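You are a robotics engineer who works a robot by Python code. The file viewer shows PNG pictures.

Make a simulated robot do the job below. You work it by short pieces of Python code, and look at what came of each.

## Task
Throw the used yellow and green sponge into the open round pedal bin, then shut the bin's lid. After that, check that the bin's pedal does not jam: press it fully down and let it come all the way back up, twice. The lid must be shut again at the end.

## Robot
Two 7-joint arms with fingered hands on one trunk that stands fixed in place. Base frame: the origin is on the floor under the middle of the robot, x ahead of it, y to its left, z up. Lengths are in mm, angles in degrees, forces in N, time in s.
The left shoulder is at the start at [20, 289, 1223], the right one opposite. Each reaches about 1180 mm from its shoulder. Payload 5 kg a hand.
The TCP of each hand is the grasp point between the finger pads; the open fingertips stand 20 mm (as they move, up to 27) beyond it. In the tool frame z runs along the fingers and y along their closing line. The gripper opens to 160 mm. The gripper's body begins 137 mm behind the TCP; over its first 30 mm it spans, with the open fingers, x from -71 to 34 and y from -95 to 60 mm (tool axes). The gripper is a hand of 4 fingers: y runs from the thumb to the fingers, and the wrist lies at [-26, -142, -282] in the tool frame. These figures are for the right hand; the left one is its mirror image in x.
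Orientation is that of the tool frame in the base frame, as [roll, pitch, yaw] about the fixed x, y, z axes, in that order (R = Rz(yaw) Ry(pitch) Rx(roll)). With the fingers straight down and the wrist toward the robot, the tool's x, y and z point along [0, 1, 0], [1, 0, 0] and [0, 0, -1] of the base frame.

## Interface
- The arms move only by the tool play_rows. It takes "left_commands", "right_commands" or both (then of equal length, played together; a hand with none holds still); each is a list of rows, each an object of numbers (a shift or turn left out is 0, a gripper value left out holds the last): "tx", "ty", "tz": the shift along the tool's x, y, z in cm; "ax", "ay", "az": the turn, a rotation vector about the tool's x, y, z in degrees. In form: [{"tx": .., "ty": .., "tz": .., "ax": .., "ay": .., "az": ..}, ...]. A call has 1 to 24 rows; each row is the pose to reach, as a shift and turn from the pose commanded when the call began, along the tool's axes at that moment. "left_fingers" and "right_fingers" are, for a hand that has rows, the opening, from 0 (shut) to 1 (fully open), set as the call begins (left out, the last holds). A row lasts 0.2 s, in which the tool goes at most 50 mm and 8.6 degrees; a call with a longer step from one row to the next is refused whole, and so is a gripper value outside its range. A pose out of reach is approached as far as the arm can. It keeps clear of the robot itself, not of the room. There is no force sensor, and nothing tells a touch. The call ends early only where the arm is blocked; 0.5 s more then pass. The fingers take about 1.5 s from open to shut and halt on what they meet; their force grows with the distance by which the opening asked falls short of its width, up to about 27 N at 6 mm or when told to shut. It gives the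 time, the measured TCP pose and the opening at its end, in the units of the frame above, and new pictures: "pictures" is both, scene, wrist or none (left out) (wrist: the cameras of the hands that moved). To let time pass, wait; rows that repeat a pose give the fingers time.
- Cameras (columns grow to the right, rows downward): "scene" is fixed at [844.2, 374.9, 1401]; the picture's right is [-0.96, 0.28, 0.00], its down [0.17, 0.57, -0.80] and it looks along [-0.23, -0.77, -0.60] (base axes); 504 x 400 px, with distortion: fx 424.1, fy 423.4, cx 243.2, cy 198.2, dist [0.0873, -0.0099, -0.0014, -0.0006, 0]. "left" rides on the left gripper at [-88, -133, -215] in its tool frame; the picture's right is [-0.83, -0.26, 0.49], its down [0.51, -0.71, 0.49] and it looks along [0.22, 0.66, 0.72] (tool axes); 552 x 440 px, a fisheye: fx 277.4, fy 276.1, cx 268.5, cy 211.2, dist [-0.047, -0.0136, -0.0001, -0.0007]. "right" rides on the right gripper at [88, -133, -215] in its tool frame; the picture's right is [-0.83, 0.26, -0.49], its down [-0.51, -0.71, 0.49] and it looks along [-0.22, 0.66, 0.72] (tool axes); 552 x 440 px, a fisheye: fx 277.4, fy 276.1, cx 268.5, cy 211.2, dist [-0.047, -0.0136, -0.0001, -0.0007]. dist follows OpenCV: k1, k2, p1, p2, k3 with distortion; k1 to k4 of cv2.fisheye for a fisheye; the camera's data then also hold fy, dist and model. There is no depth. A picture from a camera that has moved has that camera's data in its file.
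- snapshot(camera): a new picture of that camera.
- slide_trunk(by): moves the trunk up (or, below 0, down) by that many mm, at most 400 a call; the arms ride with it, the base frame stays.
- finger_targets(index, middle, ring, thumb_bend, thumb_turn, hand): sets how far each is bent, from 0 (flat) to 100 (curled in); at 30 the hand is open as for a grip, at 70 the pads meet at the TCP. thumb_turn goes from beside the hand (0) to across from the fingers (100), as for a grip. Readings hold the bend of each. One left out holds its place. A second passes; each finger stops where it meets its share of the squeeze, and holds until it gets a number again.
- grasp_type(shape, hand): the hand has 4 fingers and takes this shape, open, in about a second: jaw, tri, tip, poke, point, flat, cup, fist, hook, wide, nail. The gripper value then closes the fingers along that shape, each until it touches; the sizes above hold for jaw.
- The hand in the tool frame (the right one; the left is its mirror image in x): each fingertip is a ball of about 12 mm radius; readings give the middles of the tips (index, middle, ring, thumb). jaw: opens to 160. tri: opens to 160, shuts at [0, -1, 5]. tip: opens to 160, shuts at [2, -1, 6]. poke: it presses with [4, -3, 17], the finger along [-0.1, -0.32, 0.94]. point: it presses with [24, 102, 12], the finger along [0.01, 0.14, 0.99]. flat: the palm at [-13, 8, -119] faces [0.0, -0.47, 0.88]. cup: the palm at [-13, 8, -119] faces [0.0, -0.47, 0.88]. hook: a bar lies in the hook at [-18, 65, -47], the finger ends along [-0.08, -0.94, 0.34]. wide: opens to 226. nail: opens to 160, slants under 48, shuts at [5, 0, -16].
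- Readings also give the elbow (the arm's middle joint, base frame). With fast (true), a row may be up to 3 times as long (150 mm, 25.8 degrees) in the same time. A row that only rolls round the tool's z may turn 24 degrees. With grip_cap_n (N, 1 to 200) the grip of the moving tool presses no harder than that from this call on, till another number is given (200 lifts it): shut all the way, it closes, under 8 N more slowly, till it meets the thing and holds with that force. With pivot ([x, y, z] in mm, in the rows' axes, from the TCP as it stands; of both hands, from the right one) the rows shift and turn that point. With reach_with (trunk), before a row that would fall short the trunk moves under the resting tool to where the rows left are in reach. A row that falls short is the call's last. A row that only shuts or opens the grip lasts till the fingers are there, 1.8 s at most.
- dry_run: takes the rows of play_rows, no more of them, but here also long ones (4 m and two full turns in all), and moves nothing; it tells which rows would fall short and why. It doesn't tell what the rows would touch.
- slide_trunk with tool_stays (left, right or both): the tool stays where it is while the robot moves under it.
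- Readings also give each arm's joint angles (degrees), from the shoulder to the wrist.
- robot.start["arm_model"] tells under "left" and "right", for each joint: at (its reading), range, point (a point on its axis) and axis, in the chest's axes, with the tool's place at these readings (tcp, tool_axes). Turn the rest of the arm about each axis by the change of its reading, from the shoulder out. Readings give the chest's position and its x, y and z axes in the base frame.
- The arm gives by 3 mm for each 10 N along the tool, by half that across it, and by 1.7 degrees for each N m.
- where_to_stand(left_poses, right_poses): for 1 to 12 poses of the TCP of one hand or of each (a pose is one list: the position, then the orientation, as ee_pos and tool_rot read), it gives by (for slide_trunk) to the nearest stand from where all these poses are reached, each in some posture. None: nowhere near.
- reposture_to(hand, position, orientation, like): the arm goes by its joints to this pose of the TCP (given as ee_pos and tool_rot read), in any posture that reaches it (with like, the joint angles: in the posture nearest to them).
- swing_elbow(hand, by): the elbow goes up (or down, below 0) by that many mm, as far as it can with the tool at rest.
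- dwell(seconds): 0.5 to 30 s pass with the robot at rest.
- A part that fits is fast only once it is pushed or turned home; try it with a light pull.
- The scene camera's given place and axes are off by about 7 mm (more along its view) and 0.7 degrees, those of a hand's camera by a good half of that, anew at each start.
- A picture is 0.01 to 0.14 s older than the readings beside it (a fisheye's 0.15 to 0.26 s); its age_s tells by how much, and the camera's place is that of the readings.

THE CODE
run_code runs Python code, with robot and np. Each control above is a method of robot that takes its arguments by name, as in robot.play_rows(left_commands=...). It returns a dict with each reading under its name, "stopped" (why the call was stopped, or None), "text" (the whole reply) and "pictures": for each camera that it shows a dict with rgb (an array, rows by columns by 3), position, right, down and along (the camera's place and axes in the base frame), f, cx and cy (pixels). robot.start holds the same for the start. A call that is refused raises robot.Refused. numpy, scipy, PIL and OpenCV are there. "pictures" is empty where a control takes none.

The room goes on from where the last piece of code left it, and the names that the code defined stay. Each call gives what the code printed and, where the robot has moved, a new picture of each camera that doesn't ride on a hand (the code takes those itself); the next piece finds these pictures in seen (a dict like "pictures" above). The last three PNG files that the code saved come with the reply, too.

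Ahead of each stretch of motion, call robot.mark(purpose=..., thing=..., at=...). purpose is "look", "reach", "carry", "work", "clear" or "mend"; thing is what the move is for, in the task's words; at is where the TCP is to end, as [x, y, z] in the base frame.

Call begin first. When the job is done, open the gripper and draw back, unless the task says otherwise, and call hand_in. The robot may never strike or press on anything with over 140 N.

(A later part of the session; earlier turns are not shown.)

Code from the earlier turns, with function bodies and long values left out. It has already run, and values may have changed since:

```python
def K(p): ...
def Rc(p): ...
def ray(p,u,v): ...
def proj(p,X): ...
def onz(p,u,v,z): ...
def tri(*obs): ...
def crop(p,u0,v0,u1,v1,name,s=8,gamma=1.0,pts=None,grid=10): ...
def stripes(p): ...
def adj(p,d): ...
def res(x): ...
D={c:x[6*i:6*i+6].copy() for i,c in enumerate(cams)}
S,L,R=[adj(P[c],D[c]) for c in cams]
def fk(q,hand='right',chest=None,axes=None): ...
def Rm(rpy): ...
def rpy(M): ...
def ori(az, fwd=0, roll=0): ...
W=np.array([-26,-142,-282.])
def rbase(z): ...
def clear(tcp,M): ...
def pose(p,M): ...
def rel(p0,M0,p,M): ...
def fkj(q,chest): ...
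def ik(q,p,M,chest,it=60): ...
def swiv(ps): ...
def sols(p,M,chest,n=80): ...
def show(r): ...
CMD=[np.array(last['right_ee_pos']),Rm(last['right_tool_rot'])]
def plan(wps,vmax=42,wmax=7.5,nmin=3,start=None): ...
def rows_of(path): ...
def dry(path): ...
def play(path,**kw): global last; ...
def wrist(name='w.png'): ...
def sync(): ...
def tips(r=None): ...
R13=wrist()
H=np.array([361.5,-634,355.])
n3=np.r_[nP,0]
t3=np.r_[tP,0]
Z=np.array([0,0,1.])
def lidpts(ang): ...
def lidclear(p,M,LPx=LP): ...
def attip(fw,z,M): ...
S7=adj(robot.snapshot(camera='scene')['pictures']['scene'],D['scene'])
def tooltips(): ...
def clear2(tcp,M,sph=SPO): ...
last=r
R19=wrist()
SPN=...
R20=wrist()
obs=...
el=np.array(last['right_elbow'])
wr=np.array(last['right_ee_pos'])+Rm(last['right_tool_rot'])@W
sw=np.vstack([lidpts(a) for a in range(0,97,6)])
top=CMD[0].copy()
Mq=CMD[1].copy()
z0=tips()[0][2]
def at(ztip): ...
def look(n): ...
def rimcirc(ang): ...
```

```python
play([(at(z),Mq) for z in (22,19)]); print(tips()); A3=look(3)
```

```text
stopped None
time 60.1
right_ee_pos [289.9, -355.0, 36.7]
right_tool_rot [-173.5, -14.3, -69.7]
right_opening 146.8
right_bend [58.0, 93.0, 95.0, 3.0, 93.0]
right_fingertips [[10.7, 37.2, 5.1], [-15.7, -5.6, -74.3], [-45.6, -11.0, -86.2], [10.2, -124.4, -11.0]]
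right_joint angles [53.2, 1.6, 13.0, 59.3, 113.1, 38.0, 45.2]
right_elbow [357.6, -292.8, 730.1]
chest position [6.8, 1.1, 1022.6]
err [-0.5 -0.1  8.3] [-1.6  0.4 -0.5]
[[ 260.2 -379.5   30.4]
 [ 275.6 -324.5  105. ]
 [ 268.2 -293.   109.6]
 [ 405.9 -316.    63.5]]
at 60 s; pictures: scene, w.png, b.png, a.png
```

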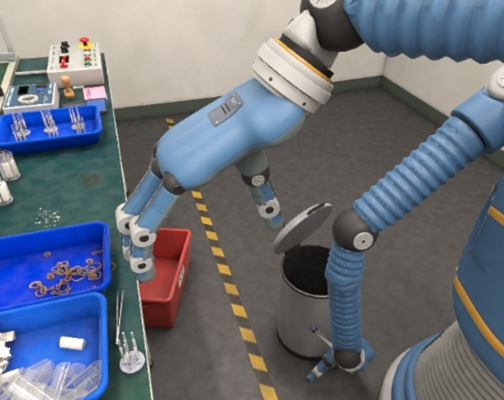

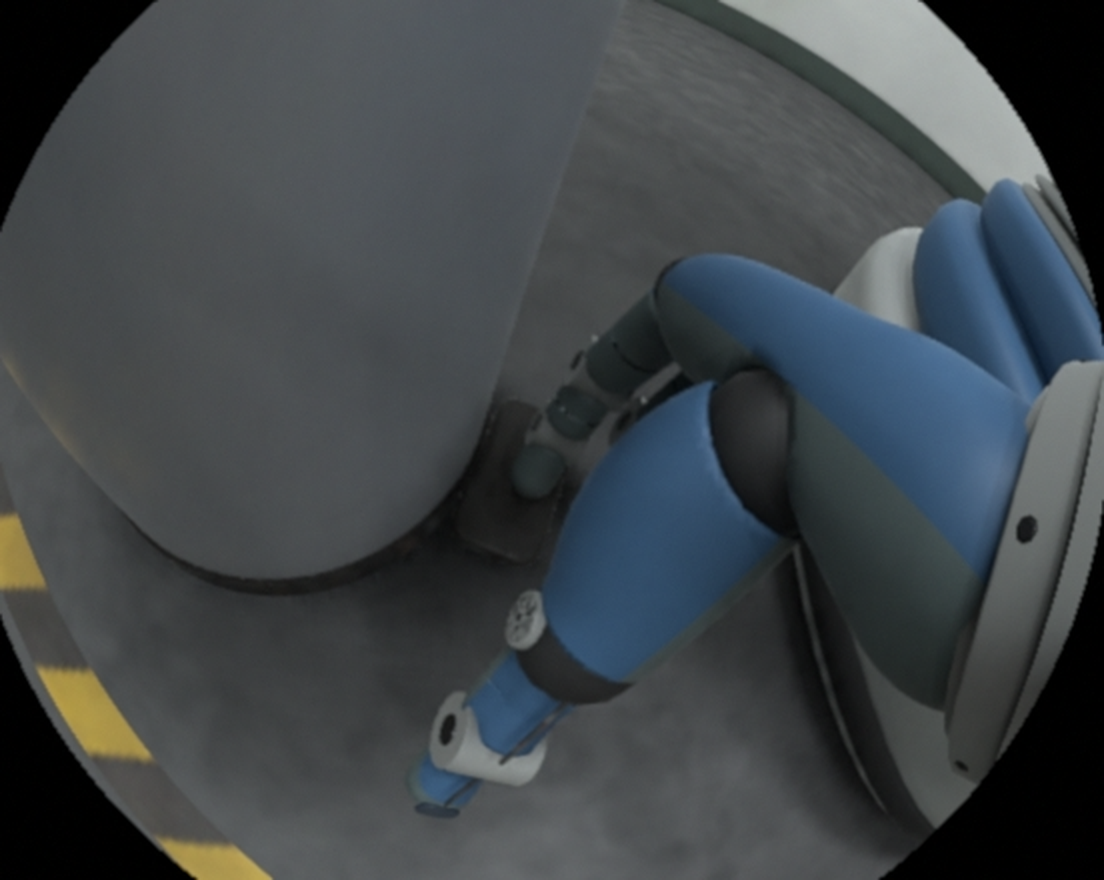

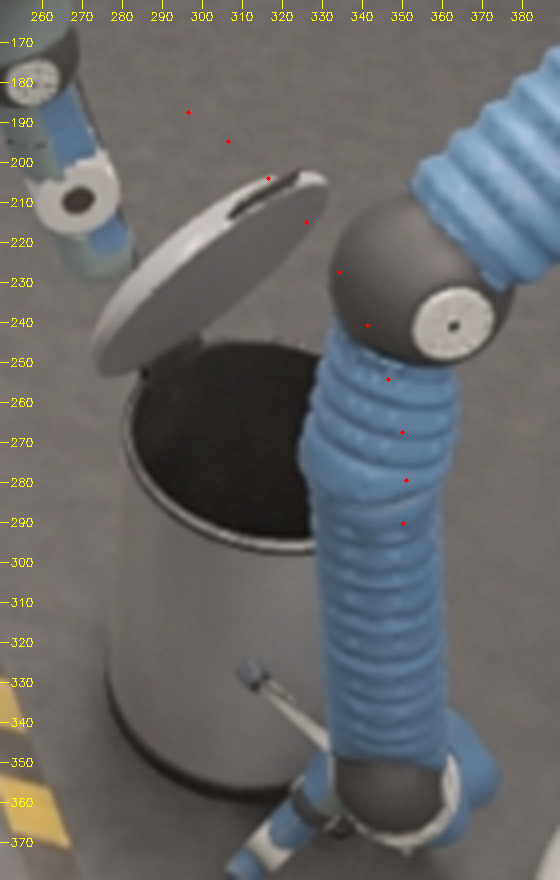

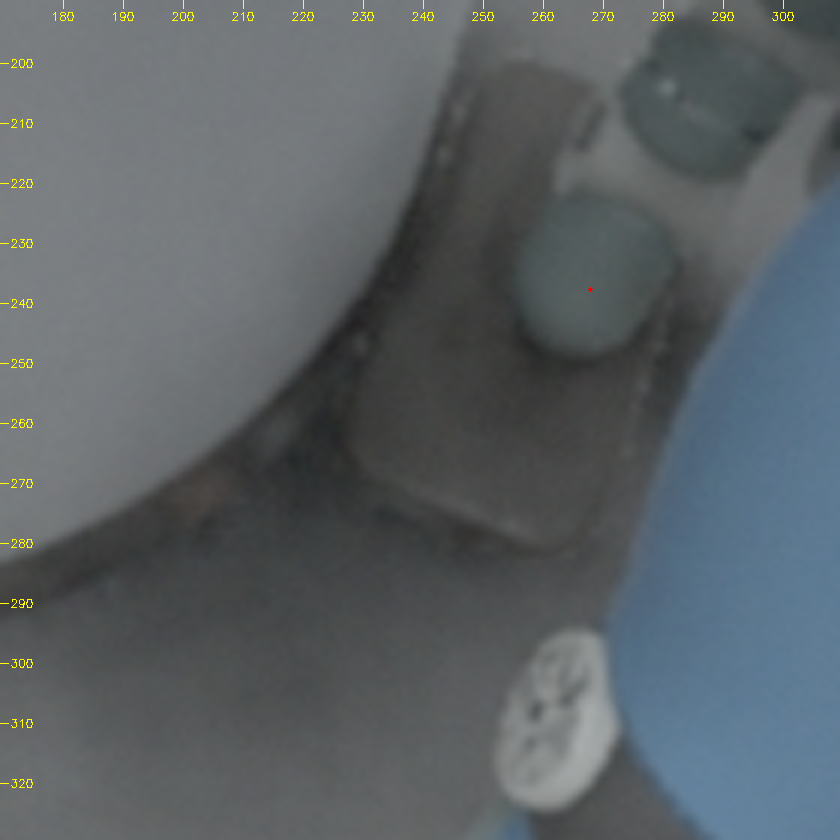

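```python
robot.mark(purpose='work',thing="bin's pedal",at=[float(v) for v in at(74)])
play([(at(z),Mq) for z in (28,42,56,68,74)]); 
r=robot.dwell(seconds=1.5); last=r; print(tips()); A4=look(4)
pedup=[[294,-346.5,46],[312.7,-389,46],[228,-425.5,46],[209.5,-382,46]]
crop(A4[1],170,190,310,330,'a.png',s=6,gamma=.6,pts=pedup); crop(R20,170,190,310,330,'c.png',s=6,gamma=.6,pts=pedup)
```

```text
stopped None
time 61.5
right_ee_pos [290.2, -352.8, 82.8]
right_tool_rot [-171.6, -13.6, -70.2]
right_opening 147.7
right_bend [57.0, 93.0, 95.0, 3.0, 93.0]
right_fingertips [[10.9, 37.4, 5.8], [-15.7, -5.6, -74.3], [-45.6, -11.0, -86.2], [10.2, -124.4, -11.0]]
right_joint angles [61.4, 0.8, 9.3, 73.2, 108.2, 32.0, 55.0]
right_elbow [393.0, -290.9, 778.3]
chest position [8.0, -2.2, 1021.9]
err [-0.2  2.1 -0.6] [ 0.2 -0.2  0. ]
[[ 260.8 -376.5   73.2]
 [ 274.2 -323.7  151.1]
 [ 266.7 -292.4  156.2]
 [ 405.6 -314.1  112.9]]
at 63 s; pictures: scene, b.png, a.png, c.png
```

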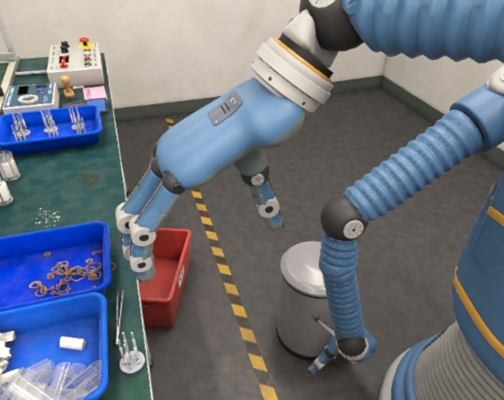

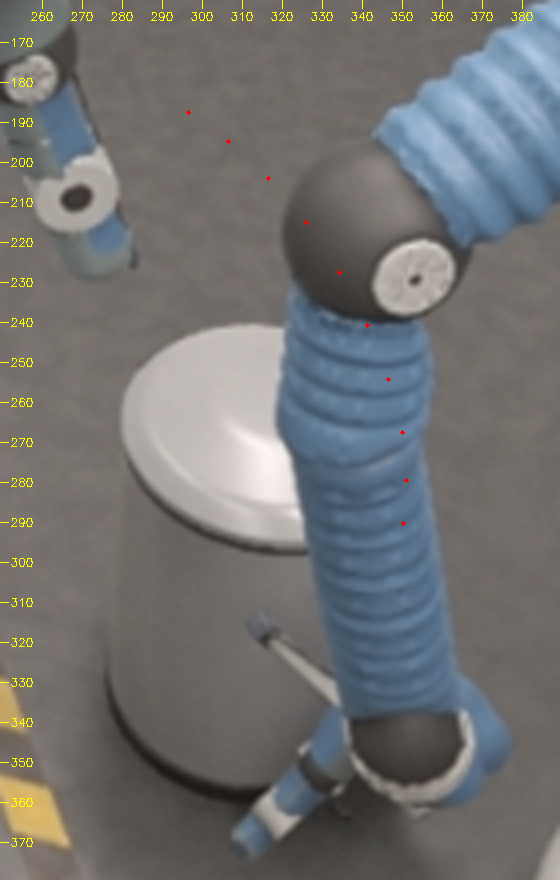

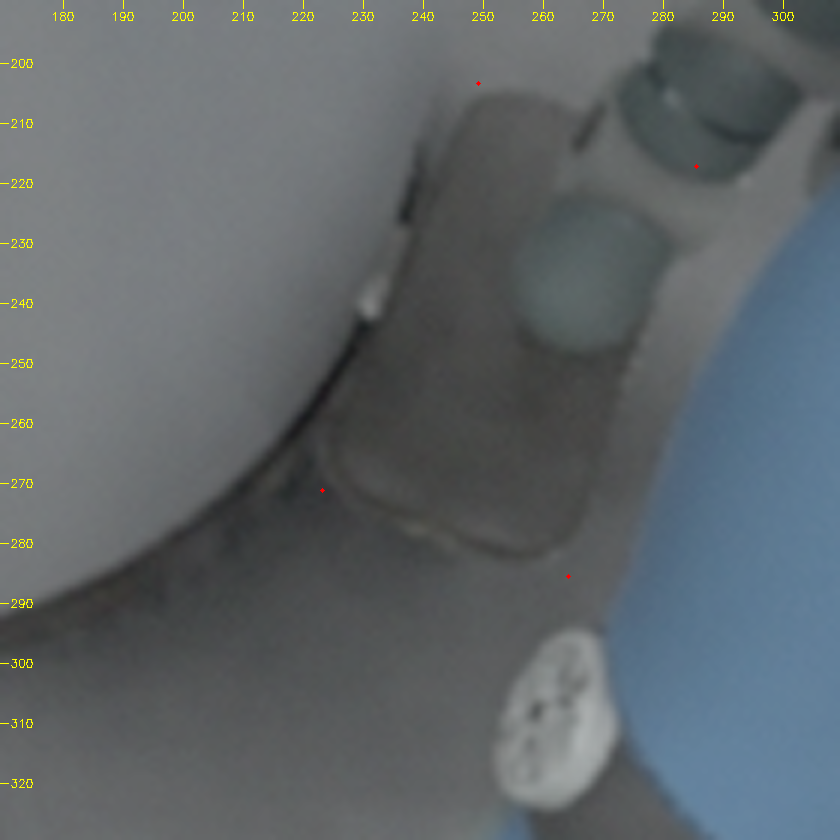

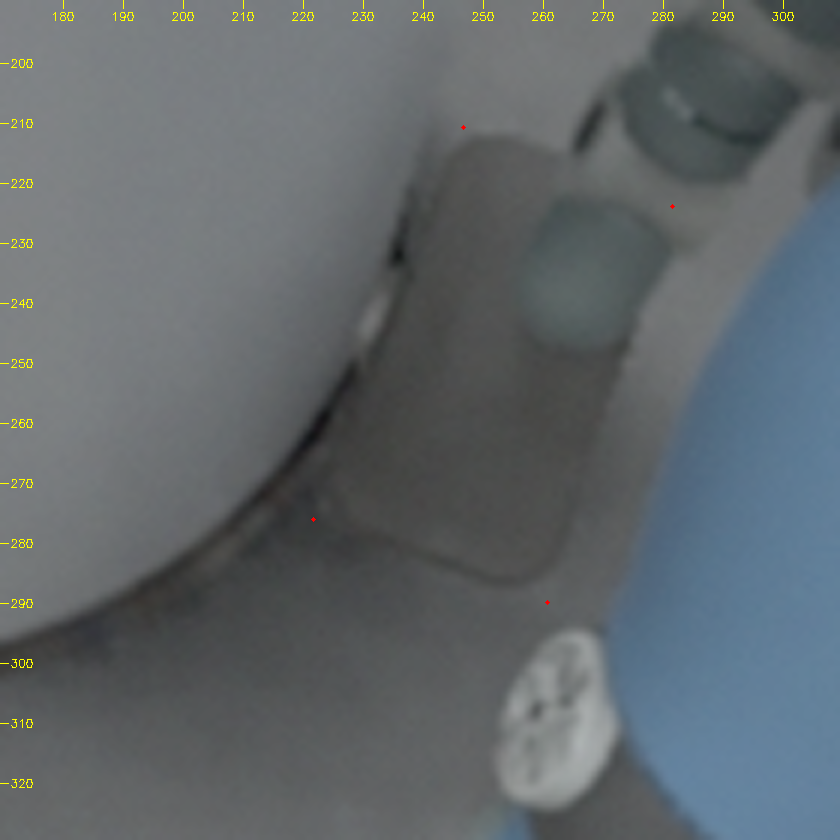

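```python
robot.mark(purpose='work',thing="bin's pedal",at=[float(v) for v in at(19)])
play([(at(z),Mq) for z in (65,57,50,44,38,33,28,23,19)]); print(tips()); A5=look(5)
```

```text
stopped None
time 65.5
right_ee_pos [287.6, -354.8, 36.7]
right_tool_rot [-173.6, -14.5, -69.9]
right_opening 144.1
right_bend [59.0, 93.0, 95.0, 3.0, 93.0]
right_fingertips [[11.6, 34.7, 6.0], [-15.7, -5.6, -74.3], [-45.6, -11.0, -86.2], [10.2, -124.4, -11.0]]
right_joint angles [53.0, 1.5, 13.0, 59.0, 113.4, 38.1, 45.2]
right_elbow [357.1, -291.5, 728.6]
chest position [5.3, -0.0, 1024.2]
err [-2.8  0.1  8.3] [-1.7  0.7 -0.4]
[[ 260.5 -379.3   30.1]
 [ 273.4 -324.   104.9]
 [ 266.2 -292.5  109.4]
 [ 403.8 -316.2   63.3]]
at 66 s; pictures: scene, w.png, b.png, a.png
```

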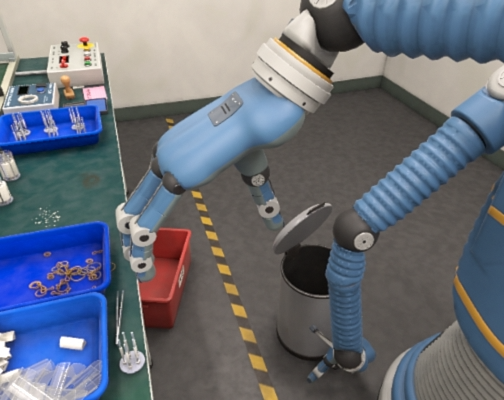

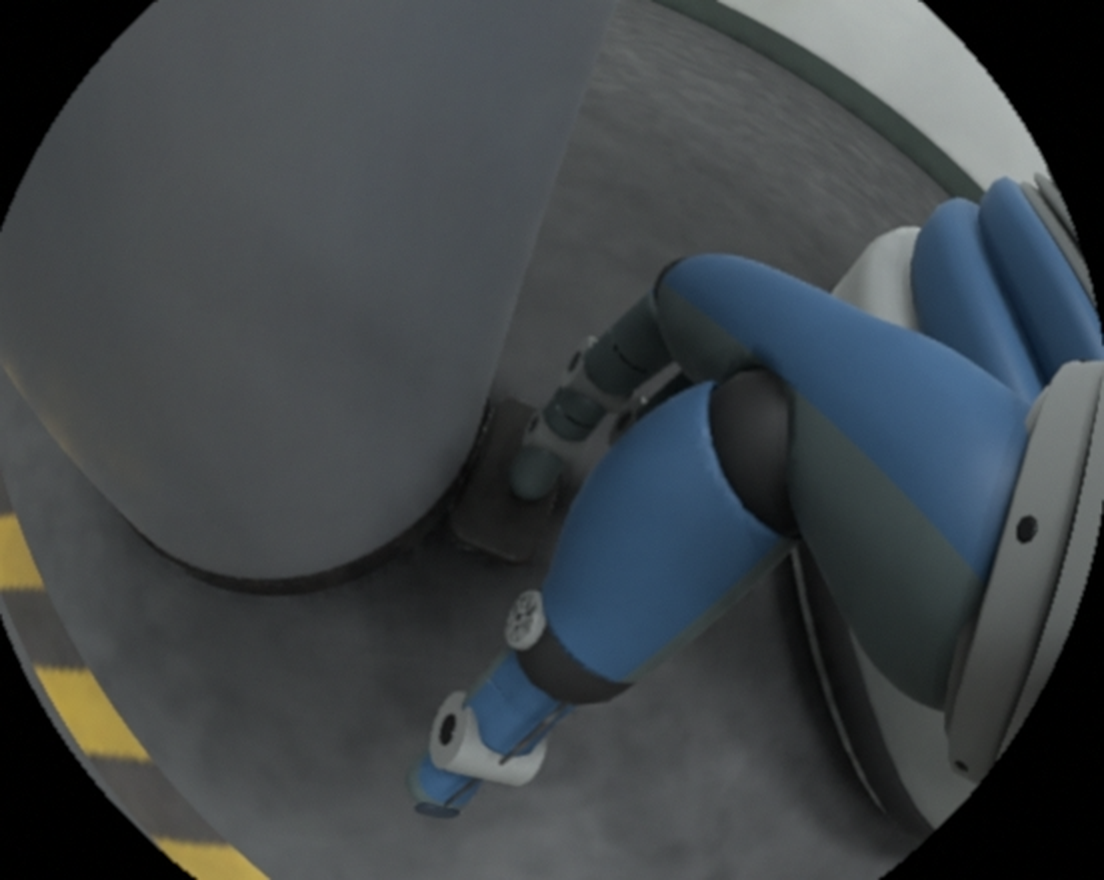

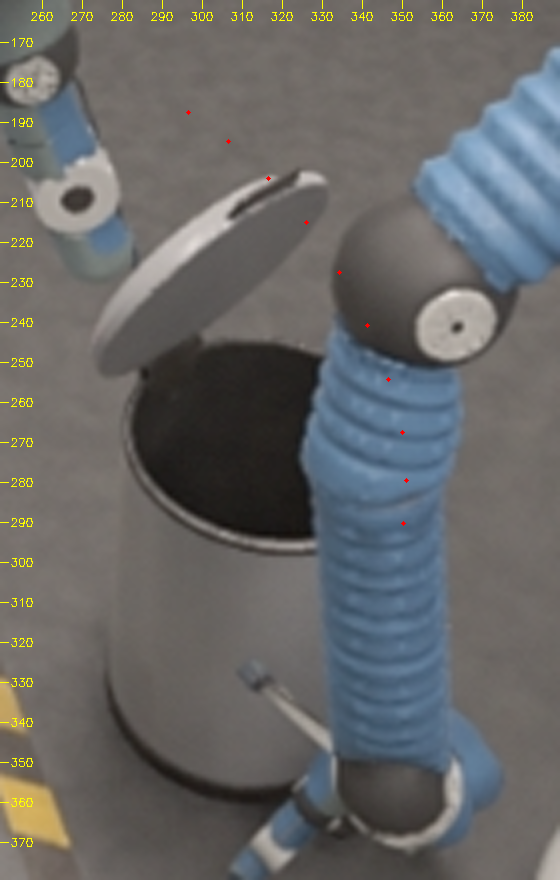

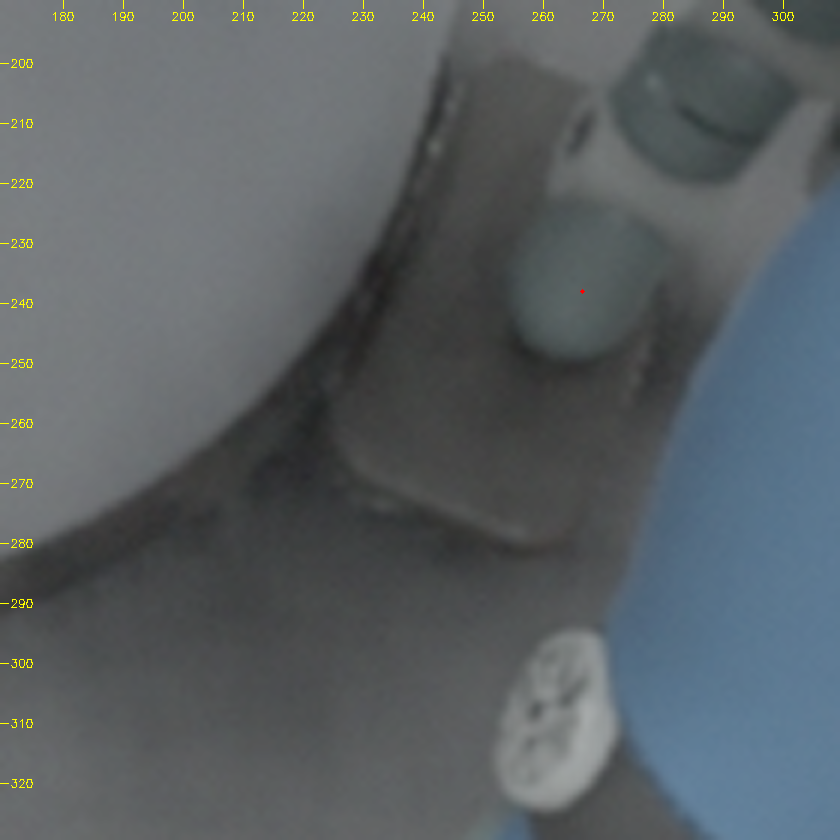

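```python
endp=np.array([440,-290,470.]); Me=ori(-142,-10,-8)
out=[(at(z),Mq) for z in (28,42,60)]
out+=plan([(at(200)+n3*22+t3*45,ori(-156,-8,-13)),(endp,Me)],vmax=42,start=out[-1])
print([clear2(p,M,SPN) for p,M in out]); t=dry(out); print(t)
if 'every row' in t:
    robot.mark(purpose='clear',thing="bin's pedal",at=[float(v) for v in endp])
    play(out)
    last=robot.grasp_type(shape='jaw',hand='right'); show(last)
    Rz=wrist(); Sz=adj(robot.snapshot(camera='scene')['pictures']['scene'],D['scene'])
    crop(Sz,260,220,380,375,'a.png',s=6,gamma=.7); crop(S7,260,220,380,375,'b.png',s=6,gamma=.7)
```

```text
[(22, 14, 44, 5), (22, 14, 44, 5), (22, 14, 44, 5), (25, 14, 42, 5), (32, 14, 46, 5), (38, 14, 53, 5), (43, 14, 71, 5), (31, 6, 92, 9), (33, 6, 120, 9), (31, 11, 142, 5), (53, 14, 163, 5), (67, 14, 185, 5), (92, 14, 208, 5), (115, 14, 224, 5), (126, 14, 232, 5)]
every row is in reach
right fingertips at the last pose, as now bent (base frame): [[422.0, -319.0, 459.0], [419.0, -272.0, 540.0], [403.0, -246.0, 549.0], [540.0, -222.0, 503.0]]
stopped None
time 69.1
right_ee_pos [438.3, -288.8, 470.7]
right_tool_rot [-169.9, -7.8, -53.2]
right_opening 151.3
right_bend [55.0, 93.0, 95.0, 3.0, 93.0]
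right_fingertips [[13.5, 40.8, 5.8], [-15.7, -5.6, -74.3], [-45.6, -11.0, -86.2], [10.2, -124.4, -11.0]]
right_joint angles [111.8, 5.4, 19.1, 114.4, 114.0, 44.0, 37.3]
right_elbow [448.1, -318.6, 1160.0]
chest position [8.3, -0.7, 1024.0]
err [-1.7  1.2  0.7] [ 0.  -0.1 -0.2]
stopped None
time 70.0
right_ee_pos [438.2, -288.9, 470.5]
right_tool_rot [-170.0, -8.0, -53.2]
right_opening 149.7
right_bend [31.0, 32.0, 35.0, 34.0, 97.0]
right_fingertips [[10.7, 89.1, 5.7], [-18.4, 88.2, 6.4], [-48.1, 82.2, 3.5], [0.4, -94.2, 2.0]]
right_joint angles [111.8, 5.2, 19.1, 114.4, 114.0, 44.0, 37.5]
right_elbow [446.7, -317.1, 1161.1]
chest position [8.3, -0.6, 1024.0]
at 71 s; pictures: scene, w.png, a.png, b.png
```

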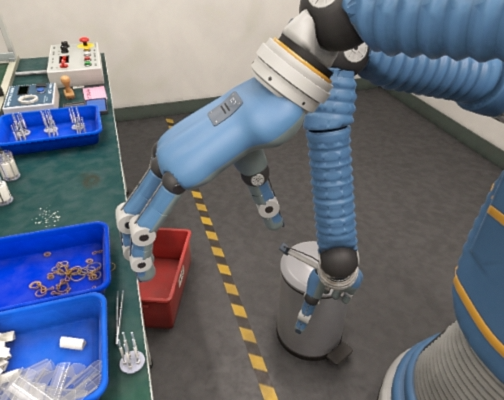

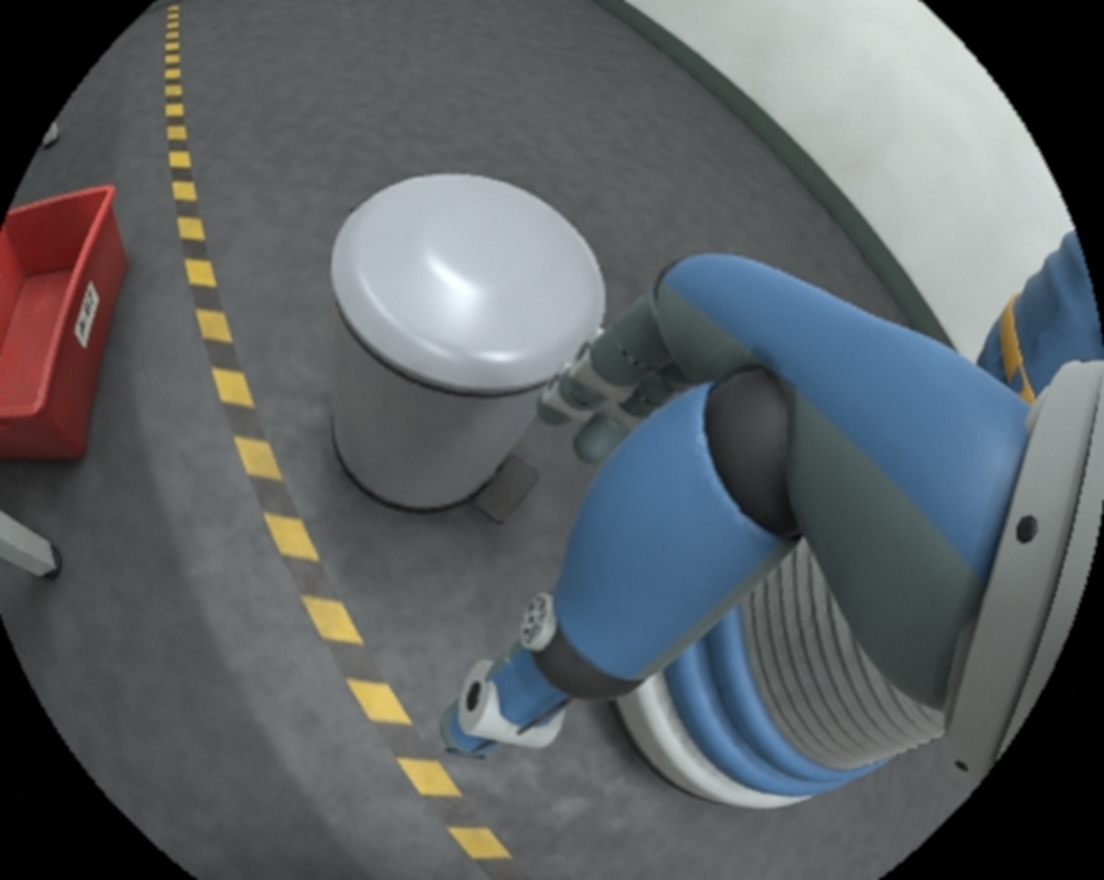

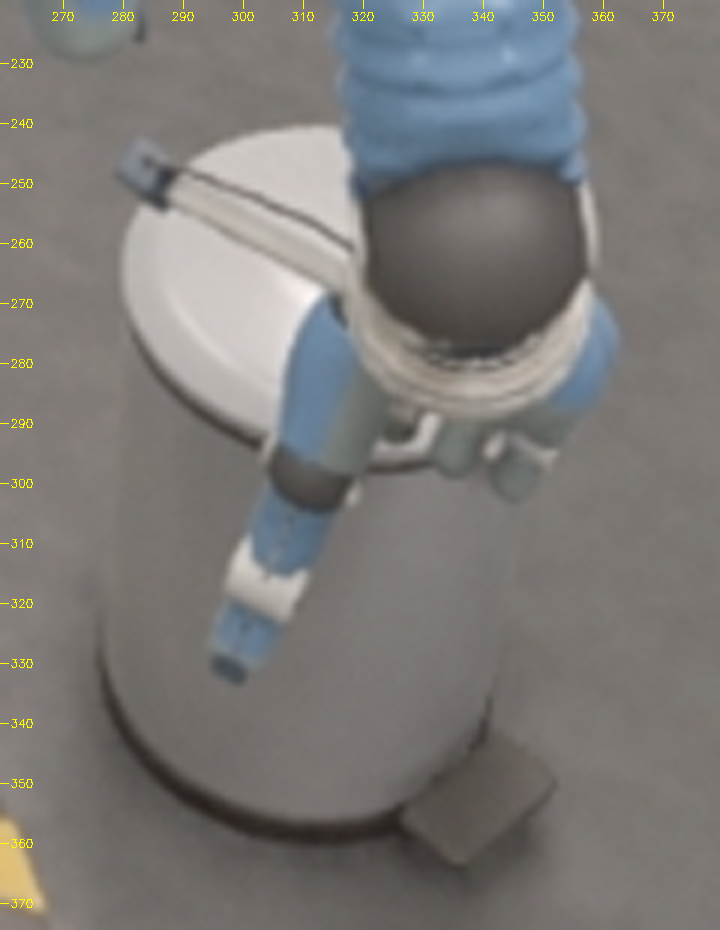

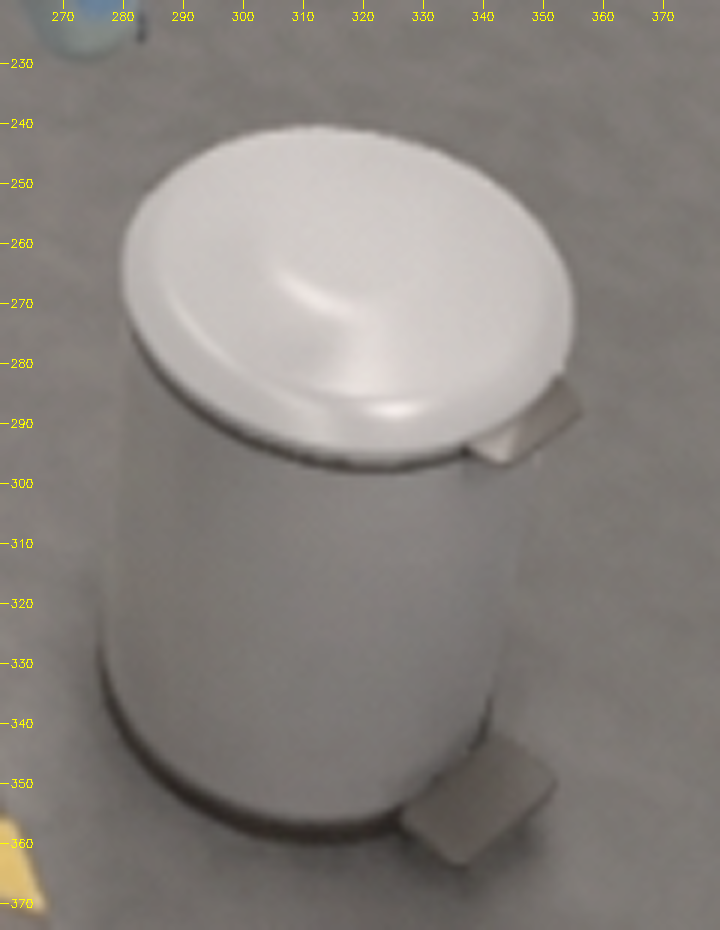

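Request:
hand_in()

```text
Handed in.
```

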